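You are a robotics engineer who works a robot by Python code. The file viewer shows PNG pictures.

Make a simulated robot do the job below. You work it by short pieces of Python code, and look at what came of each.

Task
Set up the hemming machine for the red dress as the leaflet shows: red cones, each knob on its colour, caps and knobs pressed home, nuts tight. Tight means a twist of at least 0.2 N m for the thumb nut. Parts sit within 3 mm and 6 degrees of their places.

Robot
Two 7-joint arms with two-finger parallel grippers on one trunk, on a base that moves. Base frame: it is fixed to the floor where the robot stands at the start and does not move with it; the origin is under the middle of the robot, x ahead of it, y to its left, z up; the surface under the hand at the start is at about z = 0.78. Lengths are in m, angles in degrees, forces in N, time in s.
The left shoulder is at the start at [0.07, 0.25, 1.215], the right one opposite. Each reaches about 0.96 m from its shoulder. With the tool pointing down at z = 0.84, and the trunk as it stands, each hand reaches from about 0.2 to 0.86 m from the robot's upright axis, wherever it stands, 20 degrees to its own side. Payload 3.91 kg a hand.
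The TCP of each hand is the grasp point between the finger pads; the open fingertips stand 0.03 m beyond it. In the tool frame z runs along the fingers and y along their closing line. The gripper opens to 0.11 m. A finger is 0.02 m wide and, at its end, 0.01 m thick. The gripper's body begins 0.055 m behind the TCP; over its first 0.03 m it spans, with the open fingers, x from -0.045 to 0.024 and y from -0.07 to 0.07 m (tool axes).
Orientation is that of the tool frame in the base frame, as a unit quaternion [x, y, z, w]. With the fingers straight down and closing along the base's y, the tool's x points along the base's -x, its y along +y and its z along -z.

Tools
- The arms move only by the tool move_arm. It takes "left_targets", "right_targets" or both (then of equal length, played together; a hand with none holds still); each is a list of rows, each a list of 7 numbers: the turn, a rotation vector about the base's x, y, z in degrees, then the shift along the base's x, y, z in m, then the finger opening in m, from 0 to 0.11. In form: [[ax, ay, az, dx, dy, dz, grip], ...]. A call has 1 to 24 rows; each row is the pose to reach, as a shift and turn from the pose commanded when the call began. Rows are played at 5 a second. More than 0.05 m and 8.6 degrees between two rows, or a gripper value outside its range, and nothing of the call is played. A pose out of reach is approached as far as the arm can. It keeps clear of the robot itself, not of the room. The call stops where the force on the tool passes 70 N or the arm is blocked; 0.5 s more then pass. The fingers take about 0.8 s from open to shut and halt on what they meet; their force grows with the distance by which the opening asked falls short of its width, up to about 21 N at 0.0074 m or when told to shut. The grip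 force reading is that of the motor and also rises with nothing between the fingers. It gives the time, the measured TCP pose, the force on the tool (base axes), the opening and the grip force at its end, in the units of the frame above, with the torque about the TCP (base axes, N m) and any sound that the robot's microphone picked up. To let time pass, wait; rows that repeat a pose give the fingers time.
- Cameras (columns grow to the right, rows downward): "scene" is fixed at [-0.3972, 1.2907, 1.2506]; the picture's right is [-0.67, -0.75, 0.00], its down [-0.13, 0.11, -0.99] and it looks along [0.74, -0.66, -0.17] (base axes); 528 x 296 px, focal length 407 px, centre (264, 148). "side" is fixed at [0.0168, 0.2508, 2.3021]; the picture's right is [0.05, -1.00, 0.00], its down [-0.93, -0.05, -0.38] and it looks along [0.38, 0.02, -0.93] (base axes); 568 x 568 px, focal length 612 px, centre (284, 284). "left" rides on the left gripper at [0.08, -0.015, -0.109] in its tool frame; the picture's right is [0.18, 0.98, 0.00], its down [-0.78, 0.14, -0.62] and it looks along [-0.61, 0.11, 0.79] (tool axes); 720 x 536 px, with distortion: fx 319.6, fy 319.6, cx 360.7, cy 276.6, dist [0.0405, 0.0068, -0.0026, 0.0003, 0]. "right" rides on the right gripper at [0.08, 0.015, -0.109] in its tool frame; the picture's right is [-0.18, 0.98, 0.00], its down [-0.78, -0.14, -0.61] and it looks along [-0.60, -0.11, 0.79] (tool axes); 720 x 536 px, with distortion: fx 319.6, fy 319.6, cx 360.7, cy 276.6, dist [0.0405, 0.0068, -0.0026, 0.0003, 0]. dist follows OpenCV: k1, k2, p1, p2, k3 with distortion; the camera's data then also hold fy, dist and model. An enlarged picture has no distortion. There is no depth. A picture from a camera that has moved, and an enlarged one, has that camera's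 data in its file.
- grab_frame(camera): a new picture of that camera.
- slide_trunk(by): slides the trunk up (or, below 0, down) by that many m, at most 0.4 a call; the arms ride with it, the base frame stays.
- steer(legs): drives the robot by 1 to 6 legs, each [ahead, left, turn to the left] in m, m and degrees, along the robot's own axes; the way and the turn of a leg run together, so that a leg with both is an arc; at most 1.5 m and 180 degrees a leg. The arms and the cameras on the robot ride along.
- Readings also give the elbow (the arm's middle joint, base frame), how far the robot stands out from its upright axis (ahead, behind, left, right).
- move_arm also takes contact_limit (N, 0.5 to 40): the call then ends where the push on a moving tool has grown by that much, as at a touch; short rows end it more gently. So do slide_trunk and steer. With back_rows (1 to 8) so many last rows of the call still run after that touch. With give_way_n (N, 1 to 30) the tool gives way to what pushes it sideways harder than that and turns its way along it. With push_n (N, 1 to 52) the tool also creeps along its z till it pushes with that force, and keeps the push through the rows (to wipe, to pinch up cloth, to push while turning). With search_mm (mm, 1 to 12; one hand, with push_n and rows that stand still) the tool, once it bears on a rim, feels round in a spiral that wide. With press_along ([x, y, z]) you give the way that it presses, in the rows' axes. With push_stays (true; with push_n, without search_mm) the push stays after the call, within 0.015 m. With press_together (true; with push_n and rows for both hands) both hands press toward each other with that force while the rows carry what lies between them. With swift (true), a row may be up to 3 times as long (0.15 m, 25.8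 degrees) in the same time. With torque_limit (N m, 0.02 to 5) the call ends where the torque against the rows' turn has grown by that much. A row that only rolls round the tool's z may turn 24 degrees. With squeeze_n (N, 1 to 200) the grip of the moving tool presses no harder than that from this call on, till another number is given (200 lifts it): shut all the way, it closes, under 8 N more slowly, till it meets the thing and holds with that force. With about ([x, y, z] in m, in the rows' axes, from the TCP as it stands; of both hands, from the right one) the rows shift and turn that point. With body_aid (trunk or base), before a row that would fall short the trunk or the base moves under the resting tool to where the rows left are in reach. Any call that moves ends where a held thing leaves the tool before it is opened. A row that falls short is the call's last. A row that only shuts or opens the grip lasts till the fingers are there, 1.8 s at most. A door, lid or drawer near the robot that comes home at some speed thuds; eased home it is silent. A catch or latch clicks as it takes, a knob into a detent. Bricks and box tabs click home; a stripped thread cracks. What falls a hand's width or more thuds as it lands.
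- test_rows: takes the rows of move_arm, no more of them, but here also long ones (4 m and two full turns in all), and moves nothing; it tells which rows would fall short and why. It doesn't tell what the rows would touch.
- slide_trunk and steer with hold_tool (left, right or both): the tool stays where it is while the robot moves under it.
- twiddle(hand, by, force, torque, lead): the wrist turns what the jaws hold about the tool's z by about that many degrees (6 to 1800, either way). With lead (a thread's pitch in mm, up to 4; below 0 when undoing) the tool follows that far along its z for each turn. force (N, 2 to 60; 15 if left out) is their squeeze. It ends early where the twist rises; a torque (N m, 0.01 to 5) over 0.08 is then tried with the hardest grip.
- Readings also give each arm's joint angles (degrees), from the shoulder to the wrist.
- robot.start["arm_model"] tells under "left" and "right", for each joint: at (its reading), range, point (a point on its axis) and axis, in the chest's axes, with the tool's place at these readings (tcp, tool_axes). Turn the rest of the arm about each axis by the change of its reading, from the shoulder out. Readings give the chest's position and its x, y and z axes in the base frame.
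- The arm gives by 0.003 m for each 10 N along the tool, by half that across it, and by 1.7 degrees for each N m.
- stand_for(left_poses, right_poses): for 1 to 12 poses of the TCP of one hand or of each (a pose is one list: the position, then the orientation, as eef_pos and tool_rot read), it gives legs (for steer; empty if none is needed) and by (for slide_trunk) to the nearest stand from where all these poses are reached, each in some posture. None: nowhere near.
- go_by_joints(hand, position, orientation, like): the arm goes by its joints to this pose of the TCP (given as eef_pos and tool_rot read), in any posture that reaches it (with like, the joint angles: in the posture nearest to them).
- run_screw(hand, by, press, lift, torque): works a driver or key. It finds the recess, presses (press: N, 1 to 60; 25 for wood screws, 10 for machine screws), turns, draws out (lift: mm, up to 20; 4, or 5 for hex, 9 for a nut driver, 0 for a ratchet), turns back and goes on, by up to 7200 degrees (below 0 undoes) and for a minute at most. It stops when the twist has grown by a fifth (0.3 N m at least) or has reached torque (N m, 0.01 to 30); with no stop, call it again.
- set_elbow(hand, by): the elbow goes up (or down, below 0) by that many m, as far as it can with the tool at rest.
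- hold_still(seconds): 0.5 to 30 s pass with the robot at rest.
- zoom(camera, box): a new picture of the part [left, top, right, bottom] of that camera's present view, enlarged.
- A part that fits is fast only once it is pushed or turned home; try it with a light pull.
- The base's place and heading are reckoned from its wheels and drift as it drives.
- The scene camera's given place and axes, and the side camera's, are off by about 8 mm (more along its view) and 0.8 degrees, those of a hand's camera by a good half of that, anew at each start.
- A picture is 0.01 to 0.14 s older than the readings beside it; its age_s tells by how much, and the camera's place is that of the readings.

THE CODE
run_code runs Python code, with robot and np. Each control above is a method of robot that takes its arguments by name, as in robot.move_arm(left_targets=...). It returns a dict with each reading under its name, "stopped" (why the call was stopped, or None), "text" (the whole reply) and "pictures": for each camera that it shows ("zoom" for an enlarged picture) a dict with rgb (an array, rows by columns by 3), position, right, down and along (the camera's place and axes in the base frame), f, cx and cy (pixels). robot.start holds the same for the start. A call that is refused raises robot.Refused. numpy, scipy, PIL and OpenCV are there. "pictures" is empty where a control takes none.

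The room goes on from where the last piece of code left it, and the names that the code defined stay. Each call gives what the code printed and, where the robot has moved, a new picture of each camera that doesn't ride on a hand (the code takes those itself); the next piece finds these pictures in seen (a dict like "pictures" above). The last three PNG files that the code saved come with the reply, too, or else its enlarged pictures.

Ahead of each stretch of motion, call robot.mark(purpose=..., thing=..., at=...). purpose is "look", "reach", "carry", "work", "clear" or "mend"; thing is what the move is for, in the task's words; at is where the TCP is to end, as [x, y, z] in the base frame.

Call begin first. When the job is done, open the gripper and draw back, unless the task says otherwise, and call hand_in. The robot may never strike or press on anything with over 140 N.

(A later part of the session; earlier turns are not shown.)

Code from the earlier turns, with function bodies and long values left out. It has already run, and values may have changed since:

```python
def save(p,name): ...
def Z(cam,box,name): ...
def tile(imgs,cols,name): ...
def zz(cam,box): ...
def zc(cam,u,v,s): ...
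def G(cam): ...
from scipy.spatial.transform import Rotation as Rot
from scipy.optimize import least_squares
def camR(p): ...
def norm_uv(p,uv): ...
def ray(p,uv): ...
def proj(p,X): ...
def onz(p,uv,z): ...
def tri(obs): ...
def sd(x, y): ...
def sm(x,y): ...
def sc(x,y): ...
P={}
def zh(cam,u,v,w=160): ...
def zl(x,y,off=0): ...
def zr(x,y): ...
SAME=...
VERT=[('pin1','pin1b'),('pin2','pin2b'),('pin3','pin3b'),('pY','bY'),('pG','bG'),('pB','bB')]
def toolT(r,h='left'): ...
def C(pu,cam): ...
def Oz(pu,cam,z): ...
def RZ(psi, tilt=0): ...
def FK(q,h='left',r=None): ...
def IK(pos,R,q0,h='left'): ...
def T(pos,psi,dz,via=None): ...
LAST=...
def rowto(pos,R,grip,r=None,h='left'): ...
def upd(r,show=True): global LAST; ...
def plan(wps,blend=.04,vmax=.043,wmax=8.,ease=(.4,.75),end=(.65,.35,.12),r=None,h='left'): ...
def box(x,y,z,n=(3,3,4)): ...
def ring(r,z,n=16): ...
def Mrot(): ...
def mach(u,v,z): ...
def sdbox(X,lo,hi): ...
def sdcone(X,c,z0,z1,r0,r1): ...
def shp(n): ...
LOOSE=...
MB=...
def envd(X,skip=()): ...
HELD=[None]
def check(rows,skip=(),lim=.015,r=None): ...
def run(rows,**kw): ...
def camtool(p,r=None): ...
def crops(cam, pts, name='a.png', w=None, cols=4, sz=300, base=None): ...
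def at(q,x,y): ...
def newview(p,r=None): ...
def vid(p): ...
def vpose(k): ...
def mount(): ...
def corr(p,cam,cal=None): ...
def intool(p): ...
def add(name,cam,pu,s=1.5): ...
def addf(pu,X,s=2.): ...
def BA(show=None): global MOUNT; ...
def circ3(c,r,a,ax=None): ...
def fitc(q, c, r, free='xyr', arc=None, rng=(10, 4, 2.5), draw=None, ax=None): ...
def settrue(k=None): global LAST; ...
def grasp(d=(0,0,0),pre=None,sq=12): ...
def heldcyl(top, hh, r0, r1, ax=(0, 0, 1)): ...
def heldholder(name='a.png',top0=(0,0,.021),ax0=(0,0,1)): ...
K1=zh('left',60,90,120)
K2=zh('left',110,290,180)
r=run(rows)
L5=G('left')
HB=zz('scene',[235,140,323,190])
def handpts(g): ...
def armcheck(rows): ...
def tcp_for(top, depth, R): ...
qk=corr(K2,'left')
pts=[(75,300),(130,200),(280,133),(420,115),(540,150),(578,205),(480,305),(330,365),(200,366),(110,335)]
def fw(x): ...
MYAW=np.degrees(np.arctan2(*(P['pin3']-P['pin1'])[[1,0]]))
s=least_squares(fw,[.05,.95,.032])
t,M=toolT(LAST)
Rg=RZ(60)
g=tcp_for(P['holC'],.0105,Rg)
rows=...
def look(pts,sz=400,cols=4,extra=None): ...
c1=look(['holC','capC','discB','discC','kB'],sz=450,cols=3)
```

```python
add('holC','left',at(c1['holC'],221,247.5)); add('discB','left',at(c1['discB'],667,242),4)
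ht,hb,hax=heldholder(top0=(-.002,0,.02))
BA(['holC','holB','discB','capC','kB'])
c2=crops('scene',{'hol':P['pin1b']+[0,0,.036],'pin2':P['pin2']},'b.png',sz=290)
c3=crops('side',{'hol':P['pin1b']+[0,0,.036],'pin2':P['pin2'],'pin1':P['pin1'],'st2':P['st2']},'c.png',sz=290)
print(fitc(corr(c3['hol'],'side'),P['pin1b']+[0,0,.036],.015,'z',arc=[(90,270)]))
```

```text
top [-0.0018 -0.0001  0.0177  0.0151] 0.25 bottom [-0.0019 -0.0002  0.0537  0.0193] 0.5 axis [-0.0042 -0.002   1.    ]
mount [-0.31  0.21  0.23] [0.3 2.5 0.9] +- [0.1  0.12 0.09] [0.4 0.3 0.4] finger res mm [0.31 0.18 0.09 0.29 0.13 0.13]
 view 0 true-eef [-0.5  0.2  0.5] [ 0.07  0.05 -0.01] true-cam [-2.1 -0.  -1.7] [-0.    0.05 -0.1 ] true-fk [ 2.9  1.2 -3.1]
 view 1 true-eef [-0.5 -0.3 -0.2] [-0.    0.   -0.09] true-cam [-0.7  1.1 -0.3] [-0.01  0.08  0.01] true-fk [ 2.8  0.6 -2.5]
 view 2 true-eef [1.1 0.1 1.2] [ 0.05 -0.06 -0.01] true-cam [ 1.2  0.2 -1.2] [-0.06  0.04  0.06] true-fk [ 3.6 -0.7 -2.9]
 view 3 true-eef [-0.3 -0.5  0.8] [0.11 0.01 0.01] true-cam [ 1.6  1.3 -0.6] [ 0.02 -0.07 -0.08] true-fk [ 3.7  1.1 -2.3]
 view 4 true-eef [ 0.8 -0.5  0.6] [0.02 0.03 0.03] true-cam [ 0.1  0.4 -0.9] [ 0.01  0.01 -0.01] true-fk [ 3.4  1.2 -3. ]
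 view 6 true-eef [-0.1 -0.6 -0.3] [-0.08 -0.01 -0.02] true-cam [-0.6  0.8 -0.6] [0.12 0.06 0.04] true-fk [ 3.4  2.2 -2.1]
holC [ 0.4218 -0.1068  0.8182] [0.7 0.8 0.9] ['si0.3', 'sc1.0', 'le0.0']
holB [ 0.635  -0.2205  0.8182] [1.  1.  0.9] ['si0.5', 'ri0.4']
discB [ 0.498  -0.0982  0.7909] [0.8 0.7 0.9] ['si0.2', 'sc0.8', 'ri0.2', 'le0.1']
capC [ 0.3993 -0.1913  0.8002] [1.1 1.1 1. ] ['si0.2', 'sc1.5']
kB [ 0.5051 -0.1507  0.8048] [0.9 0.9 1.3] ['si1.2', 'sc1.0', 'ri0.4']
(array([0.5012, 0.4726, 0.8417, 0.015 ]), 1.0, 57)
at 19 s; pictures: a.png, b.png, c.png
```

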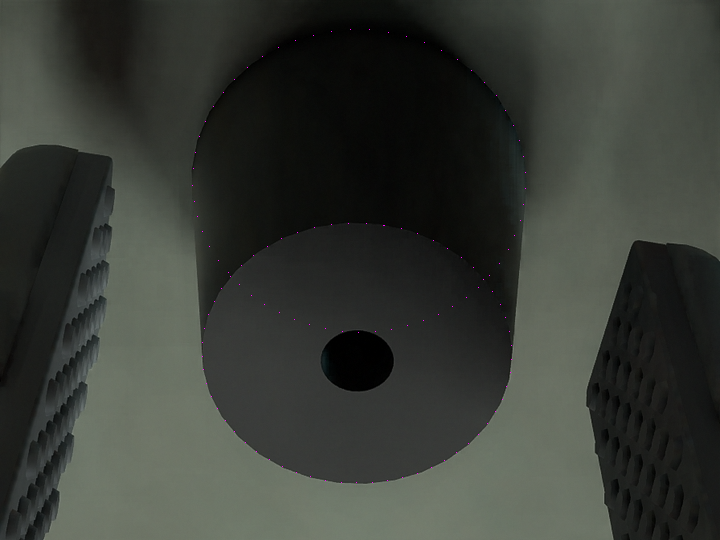

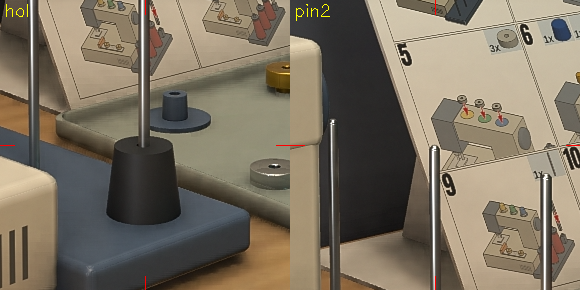

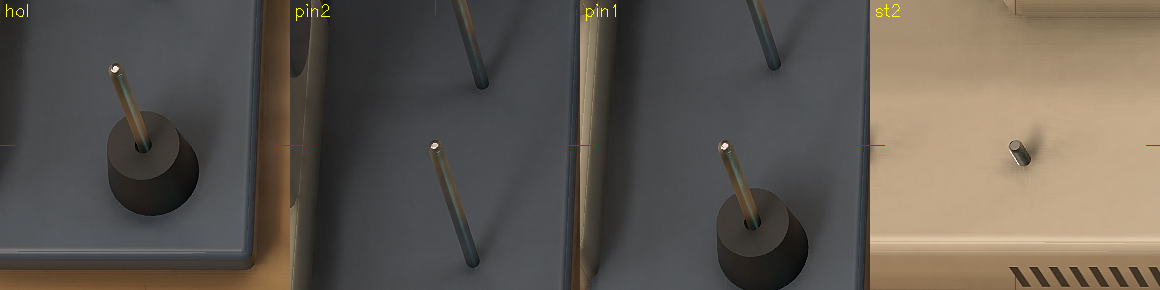

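```python
def pick(have,want,pre,sq,lo,hi):
    t,M=toolT(LAST); d=M@(np.array(have)-np.array(want)); r=grasp(d,pre,sq); assert lo<r['left_finger_gap']<hi; return r
def safe(rows,skip=(),lim=.02,mn=.006,ok=()):
    b=check(rows,skip=skip,lim=lim)
    assert len(rows)<=24 and all(v[0]>mn for k,v in b.items() if k[1]!='tray' and k[1] not in ok), 'too close'
settrue(); pick(ht,[0,0,.021],.042,12,.027,.036)
LOOSE.pop('holC'); HELD[0]=heldcyl([0,0,.021],.036,.0193,.015)
t,M=toolT(LAST); tgt=np.r_[P['pin2'][:2],P['pin2'][2]+.057+.008]
rows=plan([(t+[0,0,.10],None,None,.05),(t+[.02,.10,.165],RZ(65),None,.07),(tgt+[-.012,-.05,.028],RZ(90),None,.05),(tgt+[0,0,.022],None,None,.015),(tgt,)])
safe(rows)
robot.mark(purpose='carry',thing='second cone holder',at=[*P['pin2'][:2],.888])
run(rows)
c1=look(['pin2b','pin3b','pin3','pin1'],sz=350)
ht,hb,hax=heldholder('c.png')
```

```text
t 20.6 stop None pos [ 0.4216 -0.1068  0.8394] psi 60.0 z [-0.005  0.004 -1.   ] gap 0.0317 gf 12.7 F [0.7, 0.4, -0.7] M [-0.01, 0.01, 0.03] elb [0.43 0.26 1.05] q [ 65.   5. -94.  99.  65. -88. 155.]
    left joints allow a turn about the tool's z of: [330.0, -40.0]
20 rows; close: {'held-tray': (5.5, 0), 'held-pin2': (18.2, 19)}
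t 25.7 stop None pos [0.5869 0.4781 1.0014] psi 90.2 z [ 0.001 -0.004 -1.   ] gap 0.0317 gf 12.7 F [0.5, 0.3, -0.2] M [0.0, 0.0, -0.02] elb [0.24 0.61 1.18] q [ 73.  67. -72.  93.  84. -92. 115.]
    left joints allow a turn about the tool's z of: [280.0, -50.0]
top [0.001  0.0001 0.0207 0.0151] 0.26 bottom [0.0008 0.0002 0.0567 0.0193] 0.3 axis [-0.0057  0.0023  1.    ]
at 26 s; pictures: scene, side, a.png, b.png, c.png
```

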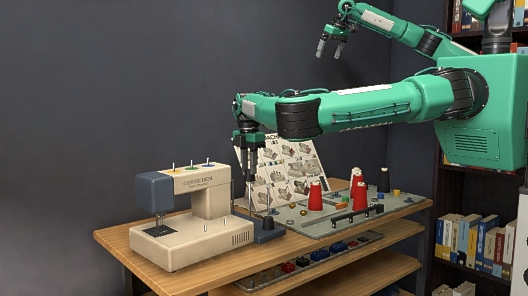

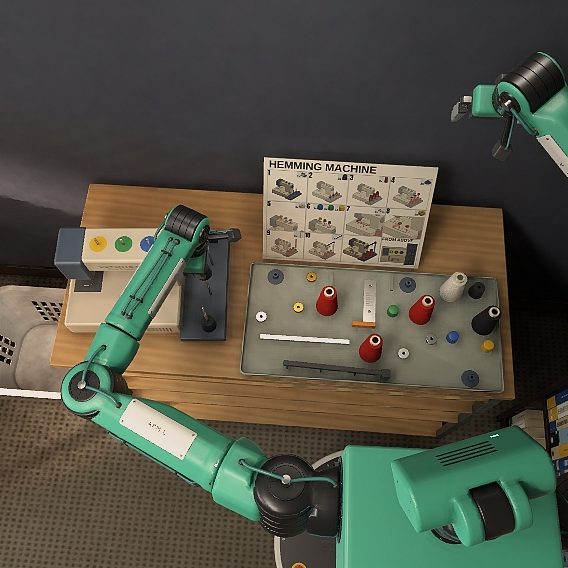

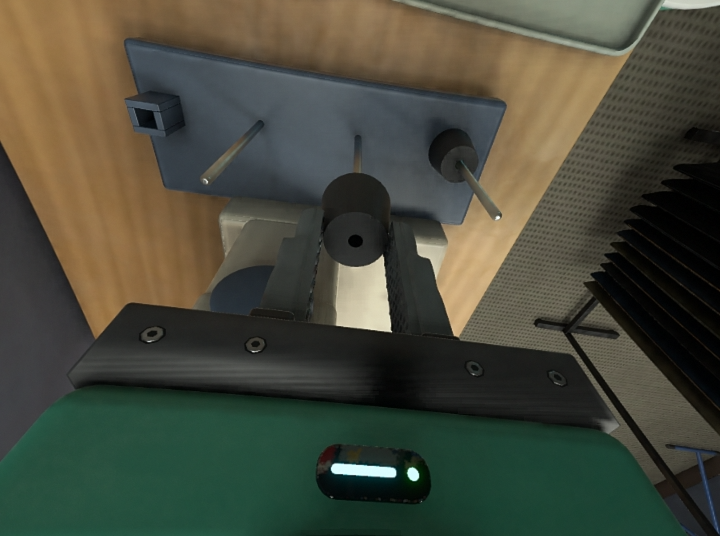

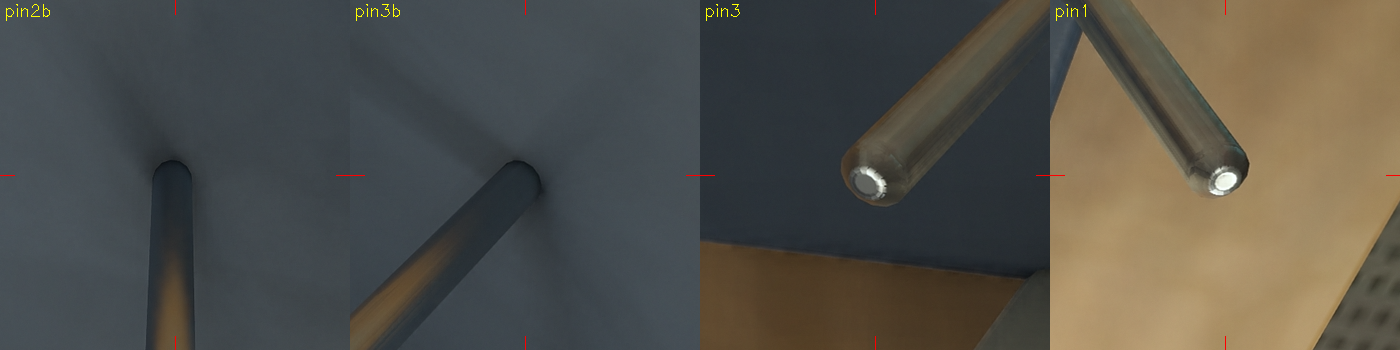

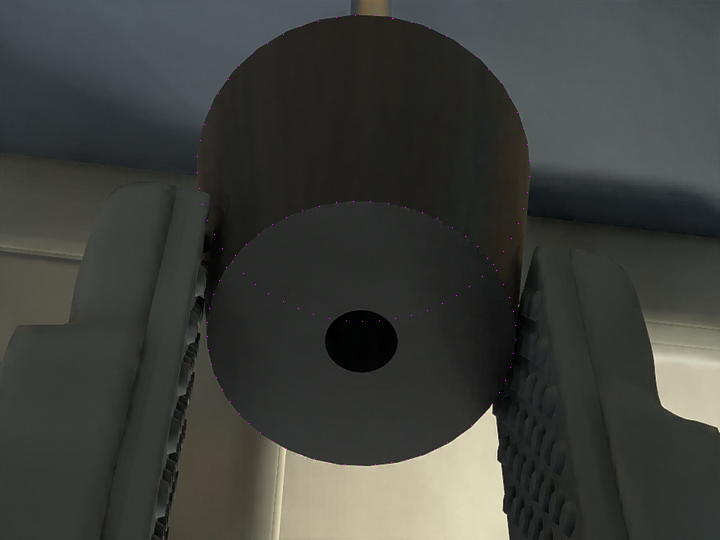

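```python
for n,xy in dict(pin2b=(172,180),pin3b=(520,180.5),pin3=(865,184.5),pin1=(1226,181)).items(): add(n,'left',at(c1[n],*xy),2)
BA(['pin1','pin2','pin3'])
settrue(); t,M=toolT(LAST); print('bottom - tip',(t+M@hb-P['pin2'])*1000,'axis',M@hax)
K3=zh('left',155,112,120); save(K3,'a.png')
```

```text
mount [-0.3   0.2   0.24] [0.3 2.5 0.9] +- [0.1  0.11 0.09] [0.3 0.3 0.4] finger res mm [0.32 0.19 0.11 0.29 0.13 0.13]
 view 1 true-eef [-0.4 -0.2 -0.1] [ 0.01 -0.   -0.08] true-cam [-0.6  1.2 -0.2] [-0.    0.08  0.01] true-fk [ 2.8  0.7 -2.4]
 view 2 true-eef [1.2 0.2 1.2] [ 0.05 -0.06 -0.01] true-cam [ 1.2  0.2 -1.1] [-0.06  0.04  0.06] true-fk [ 3.6 -0.6 -2.8]
 view 3 true-eef [-0.2 -0.5  1.1] [ 0.12 -0.    0.03] true-cam [ 1.6  1.4 -0.3] [ 0.02 -0.08 -0.06] true-fk [ 3.7  1.1 -2.1]
 view 4 true-eef [ 0.8 -0.4  0.8] [0.02 0.02 0.04] true-cam [ 0.2  0.5 -0.7] [ 0.02 -0.   -0.  ] true-fk [ 3.4  1.3 -2.8]
 view 6 true-eef [-0.1 -0.6 -0.3] [-0.08 -0.01 -0.02] true-cam [-0.6  0.8 -0.6] [0.12 0.06 0.04] true-fk [ 3.5  2.2 -2.1]
 view 7 true-eef [-0.  -0.4 -0.6] [-0.   -0.06  0.01] true-cam [-0.6  0.2 -1.9] [-0.08  0.15 -0.14] true-fk [ 3.5  2.  -3.7]
pin1 [0.5014 0.4727 0.9359] [0.5 0.5 0.7] ['si0.3', 'sc0.5', 'le0.4', 'le0.1']
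pin2 [0.5861 0.4768 0.9359] [0.5 0.5 0.7] ['si0.3', 'sc0.5', 'le0.1', 'le0.0', 'le0.1']
pin3 [0.6709 0.4809 0.9359] [0.6 0.6 0.7] ['si0.3', 'sc0.4', 'le0.0', 'le0.0', 'le0.1']
bottom - tip [ 0.7414 -0.1968  8.2301] axis [ 0.0002  0.0014 -1.    ]
at 26 s; pictures: a.png
```

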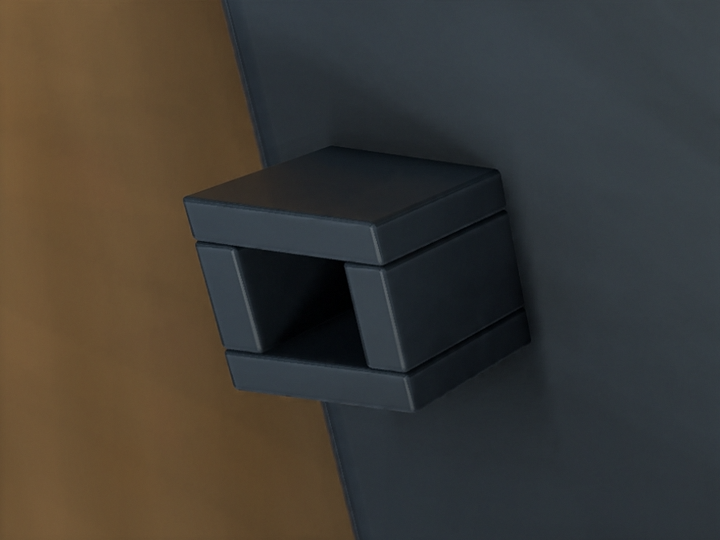

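```python
for n,xy in dict(sk2=(183,198),sk3=(376,224),sk4=(414,412),sk1=(234,388),sk2b=(333,146),sk3b=(499,169),sk4b=(531,342)).items(): add(n,'left',(K3,xy),2.5)
for n,xy in dict(sk3=(129,223),sk4=(214,424),sk1=(20,401),sk2b=(160,151),sk3b=(339,176),sk4b=(406,357)).items(): add(n,'left',(K1,xy),3)
VERT+= [('sk2','sk2b'),('sk3','sk3b'),('sk4','sk4b')]; SAME[8]+=['sk2b','sk3b','sk4b']; print(SAME[8])
BA(['sk1','sk2','sk3','sk4','sk3b'])
def thread_holder(pin,hb,rel=.046,margin=.048):
    settrue(); t,M=toolT(LAST); e=P[pin]-(t+M@hb); dx,dy=e[:2]; print('correct',e*1000)
    r=run([[0,0,0,dx,dy,z,0] for z in(e[2]+.005,e[2],e[2]-.008,e[2]-.018)],contact_limit=5)
    assert r['stopped'] is None
    dz=P[pin][2]-margin-(t[2]+e[2]-.018); n=6; u=np.cumsum([.7,1,1,1,.6,.2]); u/=u[-1]
    r=run([[0,0,0,0,0,dz*s,0] for s in u])
    assert np.linalg.norm(r['left_ft_force'])<8
    robot.mark(purpose='clear',thing='cone holder',at=r['left_eef_pos'])
    run([[0,0,0,0,0,0,rel]]); HELD[0]=None; LOOSE['hol'+pin[-1]]=np.r_[P[pin][:2],.8415]
thread_holder('pin2',hb)
save(G('left'),'a.png')
```

```text
['pin1b', 'pin2b', 'pin3b', 'sk2b', 'sk3b', 'sk4b']
mount [-0.29  0.18  0.24] [0.3 2.6 0.8] +- [0.09 0.1  0.08] [0.3 0.3 0.4] finger res mm [0.32 0.19 0.11 0.28 0.13 0.13]
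 view 1 true-eef [-0.4 -0.2 -0.2] [ 0.   -0.   -0.08] true-cam [-0.7  1.2 -0.3] [-0.01  0.08  0.01] true-fk [ 2.8  0.7 -2.5]
 view 2 true-eef [1.2 0.2 1.1] [ 0.05 -0.06 -0.01] true-cam [ 1.2  0.2 -1.2] [-0.06  0.04  0.07] true-fk [ 3.6 -0.6 -2.9]
 view 3 true-eef [-0.2 -0.5  1.2] [0.13 0.02 0.04] true-cam [ 1.6  1.3 -0.2] [ 0.04 -0.06 -0.05] true-fk [ 3.7  1.1 -2. ]
 view 4 true-eef [ 0.8 -0.4  0.8] [0.03 0.03 0.04] true-cam [ 0.1  0.5 -0.6] [ 0.02  0.   -0.01] true-fk [ 3.4  1.2 -2.8]
 view 6 true-eef [-0.1 -0.6 -0.4] [-0.08 -0.01 -0.02] true-cam [-0.6  0.8 -0.7] [0.12 0.06 0.04] true-fk [ 3.5  2.2 -2.1]
 view 7 true-eef [-0.  -0.5 -0.4] [ 0.   -0.1  -0.03] true-cam [-0.7  0.2 -1.6] [-0.07  0.11 -0.18] true-fk [ 3.5  2.  -3.4]
sk1 [0.7565 0.4961 0.8416] [0.8 0.7 0.9] ['si0.5', 'le0.9', 'le0.0', 'le0.2']
sk2 [0.7573 0.4739 0.8417] [0.8 0.7 0.9] ['si0.6', 'le0.2', 'le0.1']
sk3 [0.7353 0.4729 0.8415] [0.7 0.6 0.9] ['si1.0', 'le2.0', 'le0.3', 'le0.2']
sk4 [0.7344 0.495  0.8416] [0.7 0.7 0.9] ['si1.2', 'le0.6', 'le0.1', 'le0.1']
sk3b [0.7353 0.4728 0.8056] [0.7 0.6 0.9] ['le0.1', 'le0.1']
correct [-0.7123  0.3213 -8.5473]
t 27.2 stop None pos [0.5873 0.4784 0.9742] psi 90.3 z [ 0.    -0.003 -1.   ] gap 0.0317 gf 12.5 F [-3.0, 0.2, 1.1] M [0.07, 0.06, 0.0] elb [0.24 0.61 1.17] q [ 70.  67. -72.  92.  82. -90. 114.]
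    left joints allow a turn about the tool's z of: [280.0, -60.0]
t 28.7 stop None pos [0.5858 0.4771 0.8872] psi 90.2 z [ 0.004 -0.007 -1.   ] gap 0.0314 gf 11.8 F [-1.2, 1.3, -0.5] M [0.04, -0.02, -0.02] elb [0.24 0.61 1.14] q [ 63.  65. -74.  89.  79. -80. 114.]
    left joints allow a turn about the tool's z of: [280.0, -60.0]
t 29.3 stop None pos [0.5861 0.4773 0.8867] psi 90.2 z [ 0.004 -0.007 -1.   ] gap 0.0455 gf 0.0 F [-0.2, 1.1, -0.1] M [0.02, -0.02, -0.01] elb [0.24 0.6  1.14] q [ 63.  65. -74.  89.  79. -80. 114.]
    left joints allow a turn about the tool's z of: [280.0, -60.0]
at 29 s; pictures: scene, side, a.png
```

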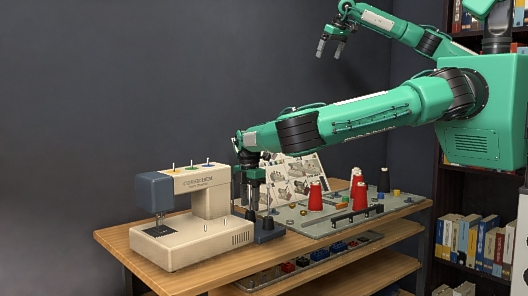

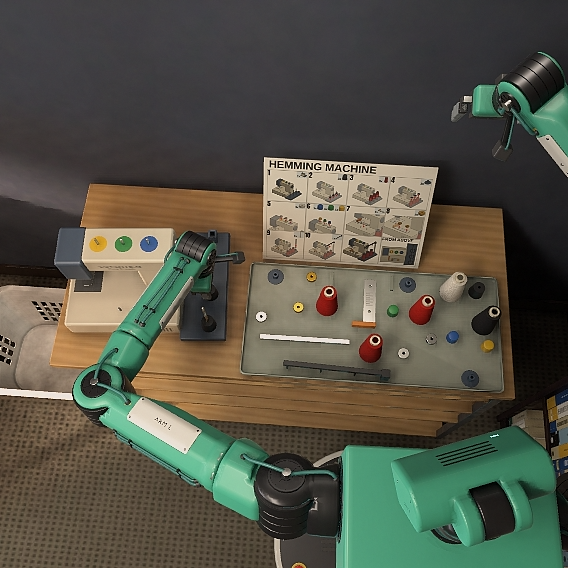

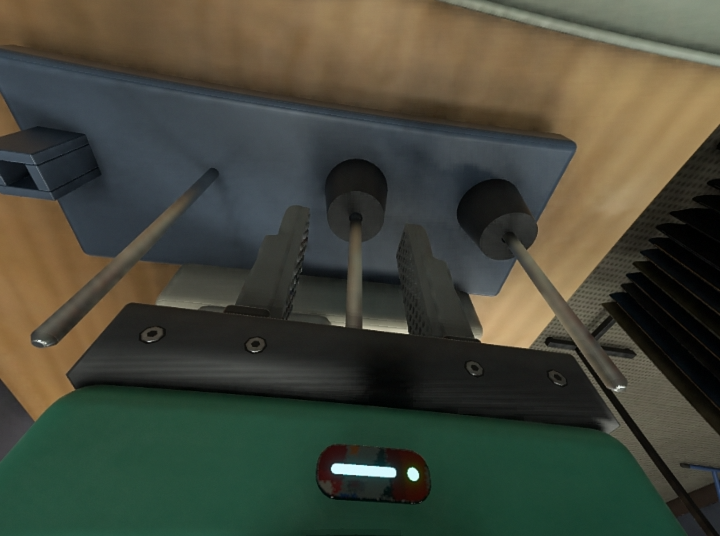

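```python
def clearance(pos,R,g,skip=()):
    M=R.as_matrix(); best=(1,None)
    for pn,pts in handpts(g).items():
        for k,d in envd(pos+pts@M.T,tuple(skip)+('tray',)).items():
            if d<best[0]: best=(d,pn+'-'+k)
    return best
q0=np.array([72,-15,-90,45,75,-78,56.])
for psi in (-100,-90,-75,-60,-40,-20,0,20):
    for tl in (-8,-11,-14):
        R=RZ(psi,tl); g=tcp_for(P['holB'],.010,R); c=clearance(g,R,.048,['holB'])
        qq,e=IK(g-[.0035,.002,-.002],R,q0+[0,0,0,0,0,0,psi])
        print(psi,tl,'%.1f'%(c[0]*1000),c[1],'j2 %.0f j4 %.0f j7 %.0f err %.1f'%(qq[1],qq[3],qq[6],e))
```

```text
-100 -8 10.9 body-coneW j2 -19 j4 36 j7 -45 err 0.0
-100 -11 6.7 body-coneW j2 -17 j4 39 j7 -45 err 0.0
-100 -14 2.6 body-coneW j2 -15 j4 41 j7 -46 err 0.0
-90 -8 12.9 body-coneW j2 -18 j4 38 j7 -33 err 0.0
-90 -11 8.7 body-coneW j2 -16 j4 42 j7 -33 err 0.0
-90 -14 4.7 body-coneW j2 -14 j4 44 j7 -33 err 0.0
-75 -8 11.9 body-coneW j2 -17 j4 41 j7 -16 err 0.0
-75 -11 7.8 body-coneW j2 -15 j4 45 j7 -15 err 0.0
-75 -14 3.7 body-coneW j2 -13 j4 48 j7 -14 err 0.0
-60 -8 6.4 body-coneW j2 -17 j4 43 j7 1 err 0.0
-60 -11 2.2 body-coneW j2 -15 j4 47 j7 3 err 0.0
-60 -14 -1.9 body-coneW j2 -12 j4 51 j7 5 err 0.0
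-40 -8 -3.0 body-coneW j2 -17 j4 44 j7 24 err 0.0
-40 -11 -4.9 body-coneW j2 -15 j4 48 j7 26 err 0.0
-40 -14 -7.1 body-coneW j2 -13 j4 52 j7 29 err 0.0
-20 -8 -3.0 body-coneW j2 -19 j4 43 j7 45 err 0.0
-20 -11 -4.9 body-coneW j2 -17 j4 47 j7 48 err 0.0
-20 -14 -5.1 body-coneW j2 -15 j4 51 j7 51 err 0.0
0 -8 -0.7 body-coneW j2 -21 j4 40 j7 65 err 0.0
0 -11 -0.3 body-coneW j2 -19 j4 44 j7 68 err 0.0
0 -14 -0.8 body-coneW j2 -18 j4 47 j7 71 err 0.0
20 -8 2.7 body-coneW j2 -23 j4 36 j7 82 err 0.3
20 -11 2.9 body-coneW j2 -23 j4 39 j7 86 err 0.0
20 -14 3.9 finger-coneW j2 -22 j4 41 j7 89 err 0.0
at 29 s; pictures: none, as the robot has not moved
```

```python
t,M=toolT(LAST); Rg=RZ(-72,-8); g=tcp_for(P['holB'],.010,Rg)
rows=plan([(t+[0,0,.02],None,None,.012),(t+[0,-.06,.06],None,.048,.03),(g+[0,.09,.135],RZ(-55,-6),None,.05),(g+[0,0,.085],RZ(-66,-8))],wmax=8.5,vmax=.048,ease=(.6,),end=(.7,.3))
safe(rows,ok=['pin2']); armcheck(rows); print(robot.test_rows(left_targets=rows.tolist())['text'])
```

```text
23 rows; close: {'finger-pin2': (20.0, 0), 'body-wheel': (6.7, 0), 'body-pin2': (9.2, 0), 'wrist-wheel': (19.5, 0)}
arm (np.float64(0.066), 'wheel', 0) ik err 0.0 q [ 77. -14. -87.  50.  76. -79.  -1.] elbow [0.44 0.13 1.14]
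every row is in reach
at 29 s; pictures: scene, side
```

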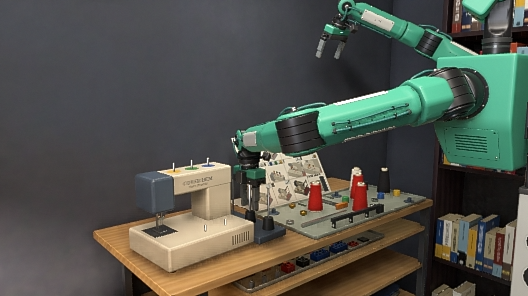

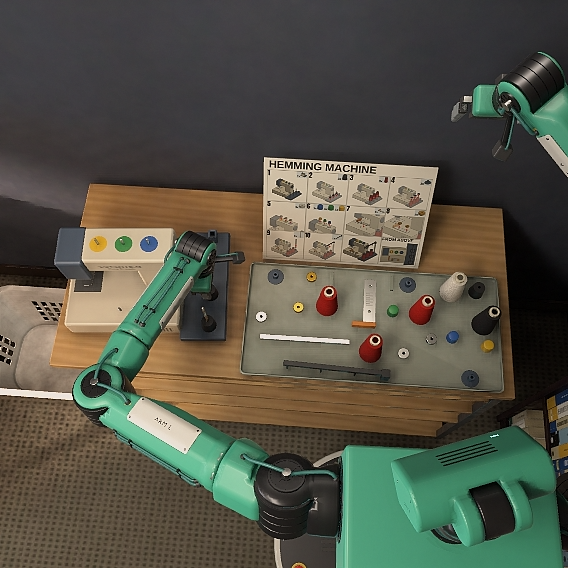

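```python
robot.mark(purpose='reach',thing='third cone holder',at=g.tolist())
run(rows)
c1=look(['holB','coneW','coneK','capB'],sz=450,cols=2)
```

```text
t 35.1 stop None pos [ 0.6341 -0.2143  0.9244] psi -66.1 z [ 0.059 -0.129 -0.99 ] gap 0.0473 gf 0.1 F [0.4, 0.0, 0.3] M [-0.03, 0.01, -0.01] elb [0.45 0.14 1.13] q [ 77. -13. -86.  52.  75. -79.  -1.]
    left joints allow a turn about the tool's z of: [170.0, -180.0]
capB outside
at 35 s; pictures: scene, side, a.png, b.png
```

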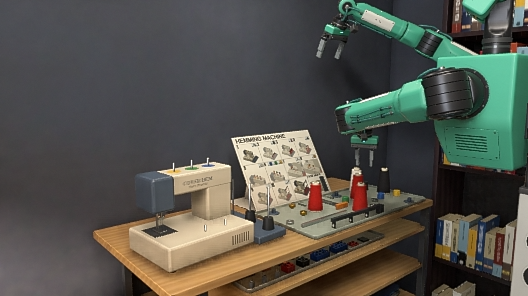

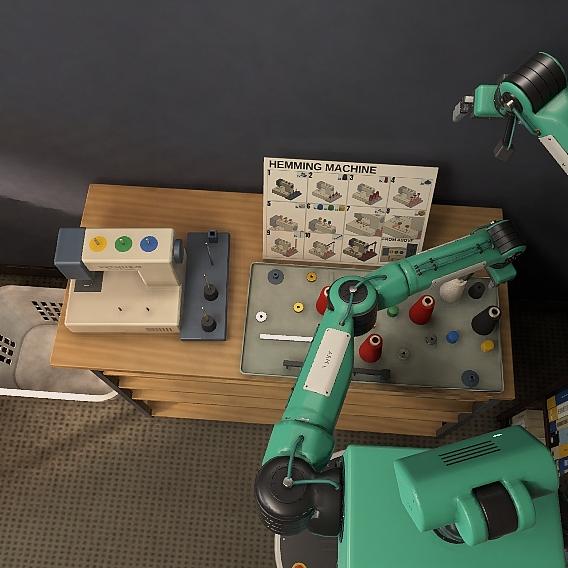

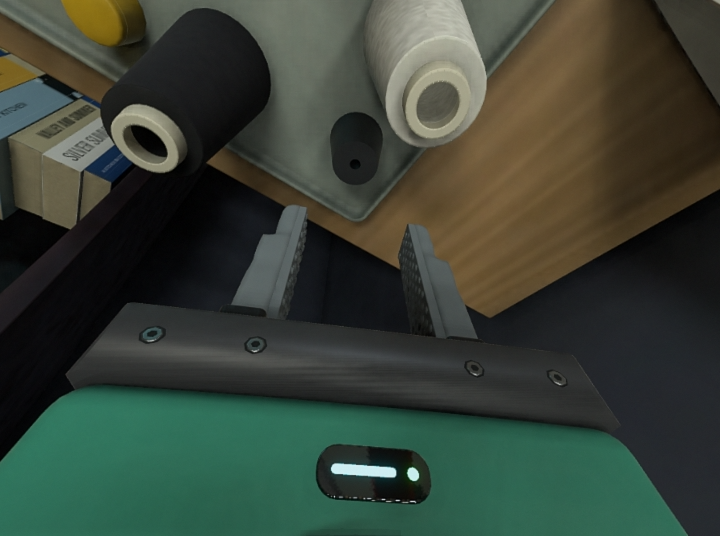

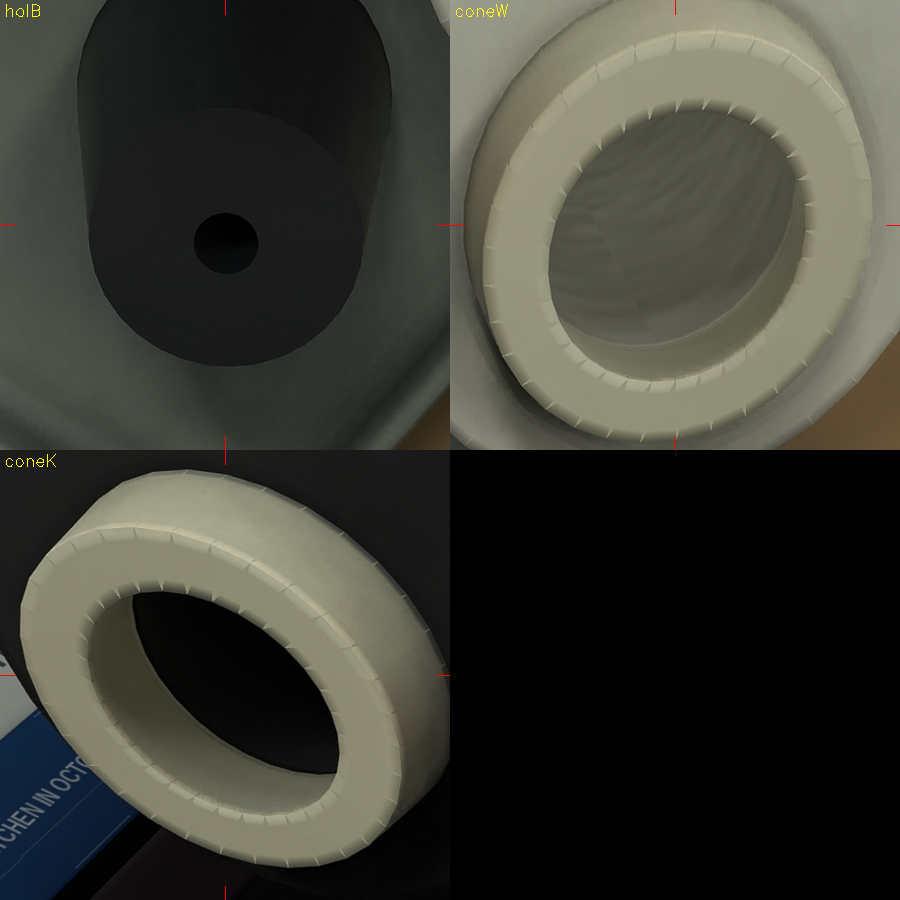

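```python
add('holB','left',at(c1['holB'],226,243)); add('coneW','left',at(c1['coneW'],677.5,242),3); add('coneK','left',at(c1['coneK'],211,700),3)
BA(['holB','coneW','coneK','coneB'])
q=corr(c1['coneW'],'left'); print(fitc(q,P['coneW'],.0125),fitc(q,P['coneW'],.008))
settrue(); Rg=RZ(-72,-8); g=tcp_for(P['holB'],.010,Rg)
rows=plan([(g+[0,0,.05],Rg,None,.02),(g,)],vmax=.025)
safe(rows,skip=['holB'])
run(rows)
def upax(): t,M=toolT(LAST); return M.T@np.array([0,0,-1.])
t,M=toolT(LAST); save(G('left'),'b.png')
ht,hb,hax=heldholder(top0=M.T@(P['holB']-t),ax0=upax()); print(upax())
```

```text
mount [-0.28  0.16  0.24] [0.3 2.6 0.8] +- [0.09 0.1  0.08] [0.3 0.3 0.4] finger res mm [0.37 0.23 0.1  0.3  0.14 0.12]
 view 2 true-eef [1.2 0.2 1.4] [ 0.05 -0.06 -0.01] true-cam [ 1.2  0.2 -1. ] [-0.06  0.03  0.07] true-fk [ 3.6 -0.6 -2.7]
 view 3 true-eef [-0.2 -0.5  1.3] [0.13 0.02 0.04] true-cam [ 1.6  1.3 -0.1] [ 0.04 -0.06 -0.05] true-fk [ 3.7  1.  -1.9]
 view 4 true-eef [ 0.8 -0.4  0.9] [0.03 0.04 0.04] true-cam [ 0.2  0.5 -0.6] [ 0.02  0.01 -0.  ] true-fk [ 3.4  1.2 -2.7]
 view 6 true-eef [ 0.1 -0.8 -0.3] [-0.09 -0.02 -0.02] true-cam [-0.4  0.7 -0.6] [0.12 0.05 0.04] true-fk [ 3.6  2.  -2.1]
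 view 7 true-eef [-0.  -0.5 -0.2] [ 0.   -0.1  -0.03] true-cam [-0.6  0.1 -1.5] [-0.07  0.11 -0.18] true-fk [ 3.5  1.9 -3.3]
 view 8 true-eef [ 0.2  0.4 -1. ] [-0.02 -0.04  0.01] true-cam [-1.  -0.  -1.1] [ 0.09  0.06 -0.09] true-fk [ 3.7  2.  -1.9]
holB [ 0.6357 -0.2211  0.8186] [0.7 0.7 0.9] ['si0.7', 'ri0.4', 'le0.0']
coneW [ 0.6302 -0.1533  0.8899] [0.7 0.6 0.9] ['si0.2', 'ri0.4', 'le0.0']
coneK [ 0.5433 -0.2313  0.8899] [0.6 0.8 0.8] ['si0.9', 'ri0.4', 'le0.1']
coneB [ 0.5638 -0.0702  0.8898] [0.6 0.7 0.8] ['si0.5', 'sc1.2', 'ri0.2']
(array([ 0.6302, -0.1531,  0.8899,  0.0123]), 0.92, 88) (array([ 0.6305, -0.1537,  0.8899,  0.0078]), 0.65, 114)
7 rows; close: {'body-coneW': (11.8, 6), 'body-coneK': (15.9, 6)}
t 36.8 stop None pos [ 0.6336 -0.2194  0.8376] psi -71.8 z [ 0.043 -0.132 -0.99 ] gap 0.0473 gf 0.0 F [-0.6, 0.8, -0.3] M [-0.01, -0.01, -0.02] elb [0.42 0.11 1.1 ] q [ 70. -17. -89.  42.  74. -73. -12.]
    left joints allow a turn about the tool's z of: [160.0, -190.0]
top [-0.0009  0.0005  0.0202  0.0151] 0.26 bottom [0.004  0.0005 0.0558 0.0193] 0.26 axis [0.1358 0.0001 0.9907]
[0.1385 0.0007 0.9904]
at 37 s; pictures: scene, side, b.png, a.png
```

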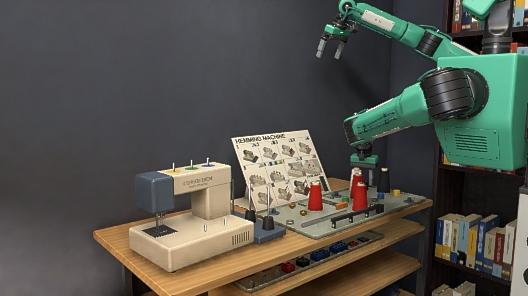

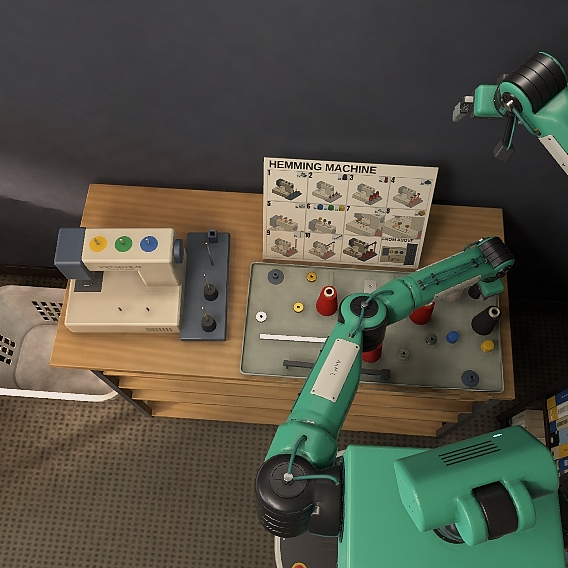

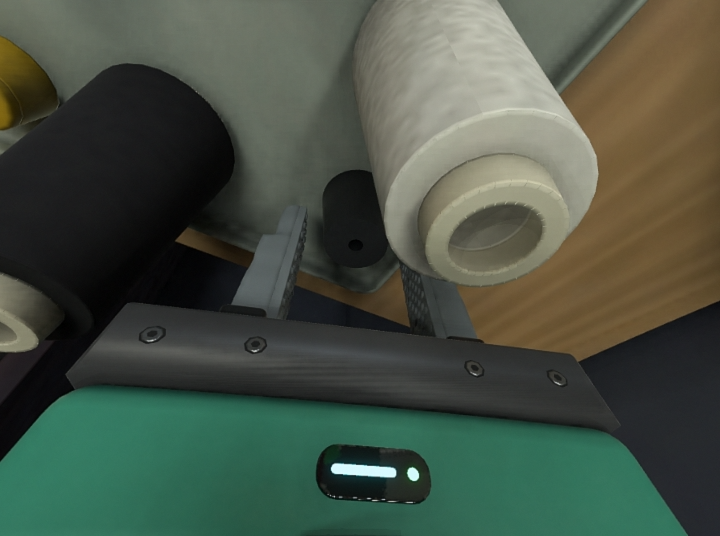

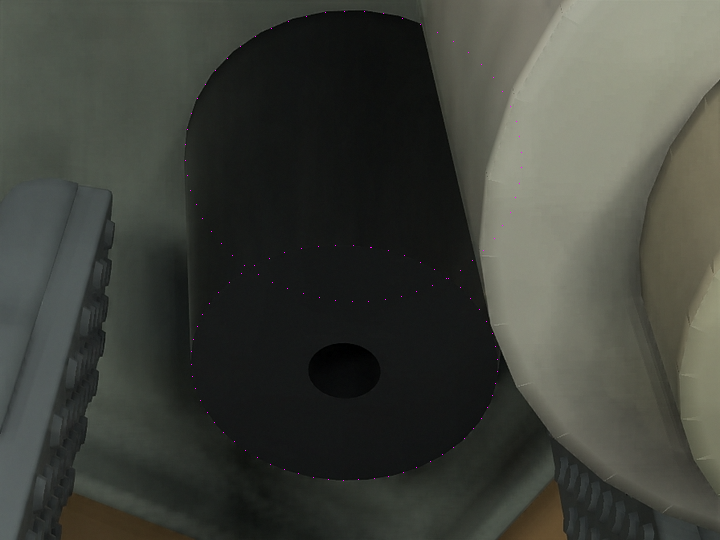

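```python
r=grasp(sq=12); assert .027<r['left_finger_gap']<.036
LOOSE.pop('holB'); ht,hb,hax=heldholder(top0=ht,ax0=hax); HELD[0]=heldcyl(ht,.036,.0193,.015,hax)
t,M=toolT(LAST); Rp=RZ(88,-8); tgt=P['pin3']+[0,0,.008]-Rp.apply(hb)
rows=plan([(t+[0,0,.06],None,None,.02),(t+[0,0,.15],RZ(-58,-8),None,.035),(t+[-.01,.12,.175],RZ(-30,-8),None,.06),(tgt+[-.005,-.05,.028],RZ(85,-8),None,.04),(tgt+[0,0,.02],Rp,None,.012),(tgt,)],wmax=8.5,vmax=.048,ease=(.6,),end=(.6,.25))
print(len(rows)); check(rows,lim=.02); armcheck(rows)
```

```text
t 38.2 stop None pos [ 0.6334 -0.2197  0.8381] psi -71.8 z [ 0.042 -0.129 -0.991] gap 0.031 gf 10.1 F [1.2, 0.1, 1.7] M [0.03, -0.06, 0.01] elb [0.42 0.11 1.1 ] q [ 70. -17. -89.  42.  74. -73. -12.]
    left joints allow a turn about the tool's z of: [160.0, -190.0]
top [-0.0007  0.0002  0.0202  0.0151] 0.29 bottom [0.0041 0.     0.0558 0.0193] 0.34 axis [ 0.134  -0.0039  0.991 ]
23
23 rows; close: {'body-coneK': (15.5, 0), 'body-coneW': (14.8, 0), 'held-tray': (8.2, 0), 'held-pin3': (18.1, 22)}
arm (np.float64(0.109), 'coneW', 0) ik err 0.0 q [ 76.  54. -72.  76.  73. -96. 108.] elbow [0.31 0.56 1.17]
at 38 s; pictures: scene, side, a.png
```

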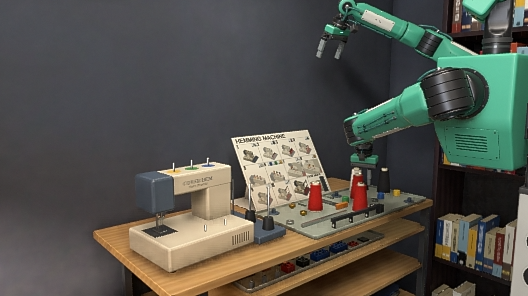

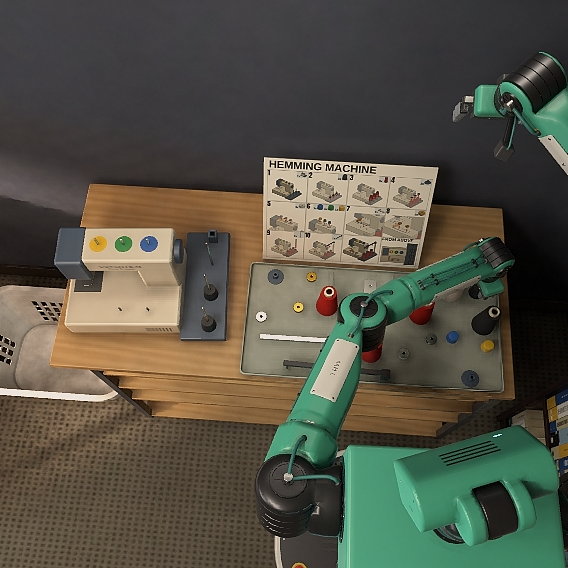

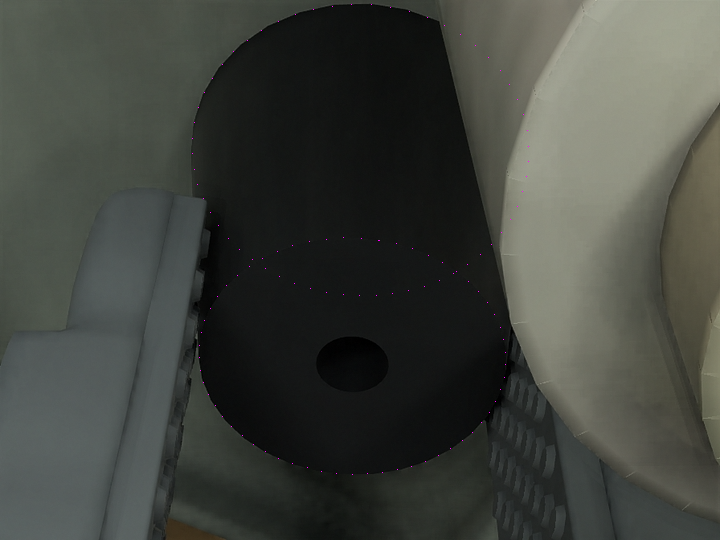

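```python
robot.mark(purpose='carry',thing='third cone holder',at=[*tgt[:2],.889])
run(rows)
c1=look(['pin3b','pin2','pin1','sk3','sk1'],sz=350,cols=3)
ht,hb,hax=heldholder('c.png',top0=ht,ax0=hax)
```

```text
t 43.7 stop None pos [0.6722 0.478  1.0016] psi 87.6 z [ 0.013  0.145 -0.989] gap 0.031 gf 12.6 F [0.3, 0.1, 0.1] M [-0.02, -0.03, -0.04] elb [0.31 0.57 1.18] q [ 77.  54. -74.  77.  73. -96. 108.]
    left joints allow a turn about the tool's z of: [280.0, -60.0]
top [-0.0006  0.0002  0.0201  0.0151] 0.33 bottom [0.0042 0.0001 0.0557 0.0193] 0.29 axis [ 0.1348 -0.0026  0.9909]
at 44 s; pictures: scene, side, a.png, b.png, c.png
```

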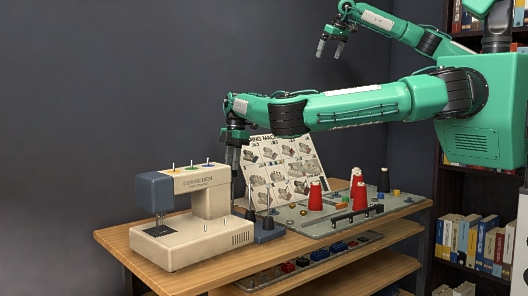

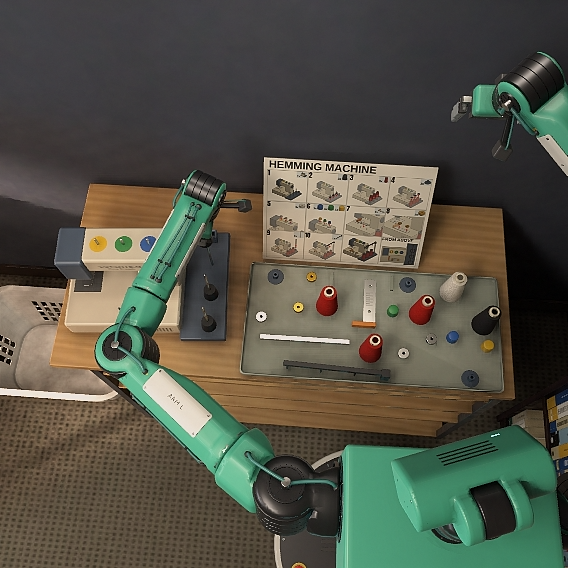

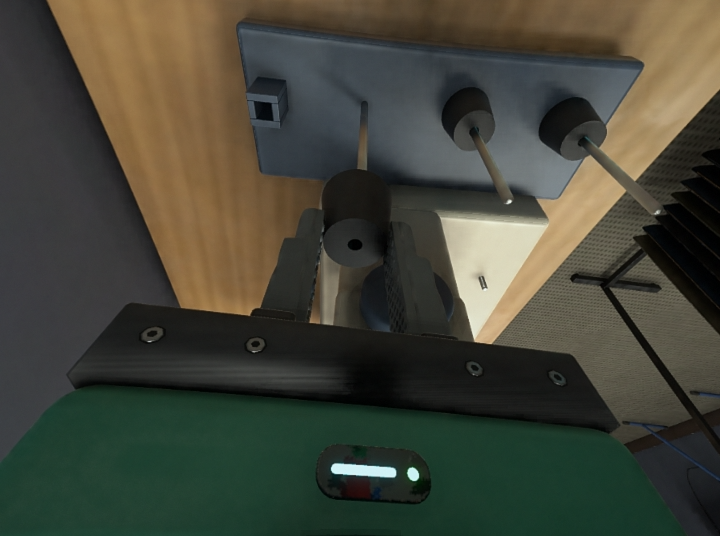

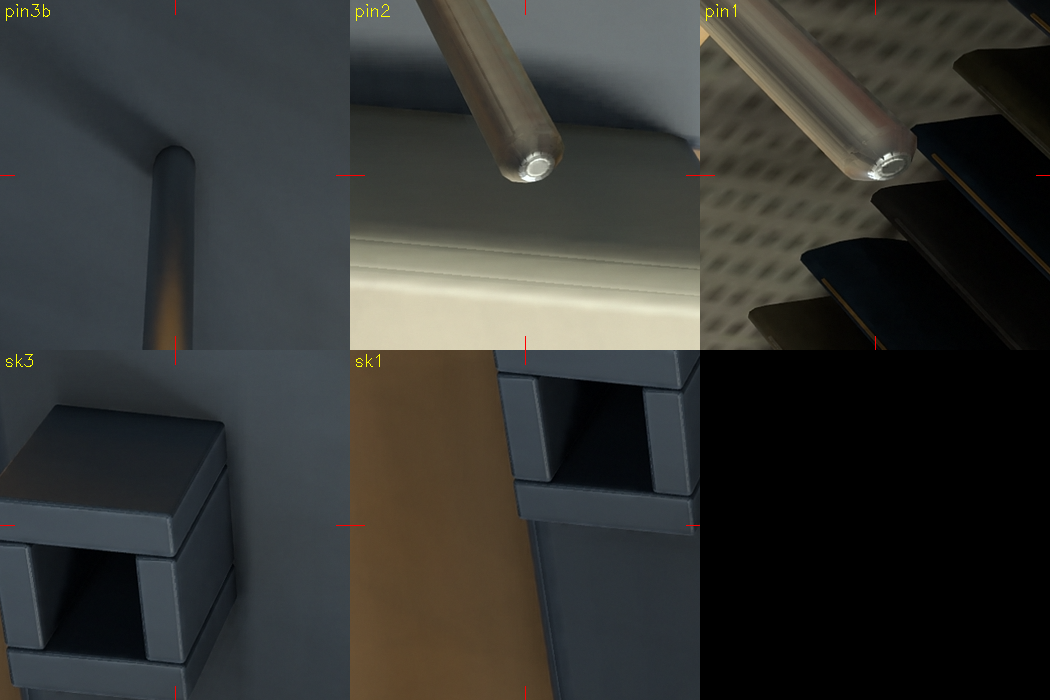

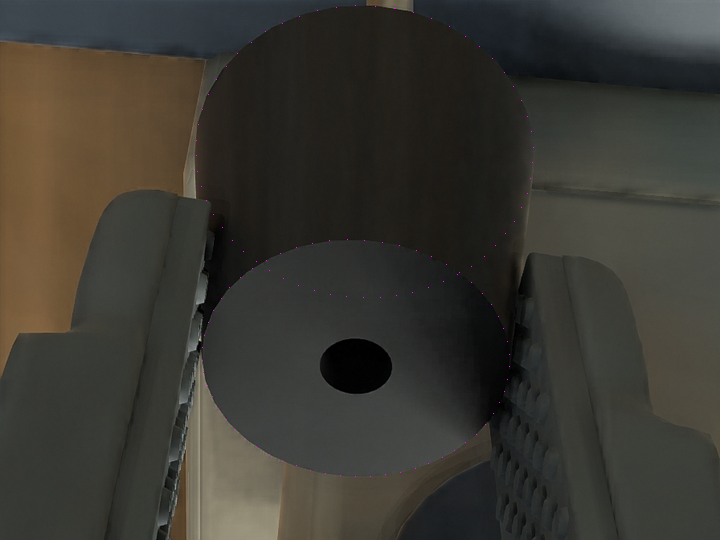

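```python
for n,cn,xy in [('pin3b','pin3b',(174.5,165.5)),('pin2','pin2',(538,167)),('pin1','pin1',(891,167)),('sk3','sk3',(170,516)),('sk3b','sk3',(224,421)),('sk2b','sk3',(57,405)),('sk1','sk1',(520,518)),('sk4','sk1',(692,534))]: add(n,'left',at(c1[cn],*xy),2 if 'pin' in n else 3)
BA(['pin1','pin2','pin3','sk1','sk3'])
settrue(); t,M=toolT(LAST); print('bottom - tip',(t+M@hb-P['pin3'])*1000,'axis',M@hax)
```

```text
mount [-0.28  0.16  0.27] [0.3 2.6 0.8] +- [0.09 0.1  0.07] [0.3 0.3 0.4] finger res mm [0.37 0.24 0.13 0.28 0.16 0.14]
 view 3 true-eef [-0.2 -0.7  1.5] [0.12 0.   0.04] true-cam [1.6 1.1 0.1] [ 0.03 -0.08 -0.04] true-fk [ 3.7  0.8 -1.7]
 view 4 true-eef [ 0.9 -0.6  1. ] [0.01 0.03 0.03] true-cam [ 0.2  0.3 -0.5] [ 0.    0.   -0.01] true-fk [ 3.4  1.1 -2.6]
 view 6 true-eef [ 0.1 -0.7 -0.2] [-0.09 -0.02 -0.02] true-cam [-0.4  0.7 -0.6] [0.12 0.05 0.04] true-fk [ 3.6  2.1 -2. ]
 view 7 true-eef [-0.  -0.7 -0. ] [-0.01 -0.12 -0.03] true-cam [-0.6 -0.1 -1.3] [-0.09  0.09 -0.18] true-fk [ 3.5  1.7 -3.1]
 view 8 true-eef [ 0.1  0.4 -1. ] [-0.02 -0.03  0.01] true-cam [-1.1 -0.1 -1.1] [ 0.09  0.06 -0.09] true-fk [ 3.5  2.  -1.9]
 view 9 true-eef [ 0.2  1.1 -0.2] [ 0.09  0.12 -0.03] true-cam [-0.1  0.9 -1.9] [-0.04  0.02 -0.03] true-fk [ 4.1  0.8 -3.3]
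pin1 [0.5014 0.4724 0.9363] [0.4 0.5 0.6] ['si0.3', 'sc0.5', 'le0.4', 'le0.1', 'le0.0']
pin2 [0.5861 0.4764 0.9363] [0.4 0.5 0.6] ['si0.3', 'sc0.7', 'le0.2', 'le0.1', 'le0.1', 'le0.1']
pin3 [0.6711 0.4806 0.9362] [0.5 0.5 0.6] ['si0.3', 'sc0.4', 'le0.2', 'le0.1', 'le0.1']
sk1 [0.7567 0.4957 0.8419] [0.7 0.6 0.9] ['si0.5', 'le0.9', 'le0.0', 'le0.2', 'le0.1']
sk3 [0.7355 0.4725 0.8418] [0.6 0.6 0.8] ['si0.9', 'le2.0', 'le0.3', 'le0.2', 'le0.1']
bottom - tip [1.678  2.5307 9.4429] axis [ 0.0078  0.0119 -0.9999]
at 44 s; pictures: none, as the robot has not moved
```

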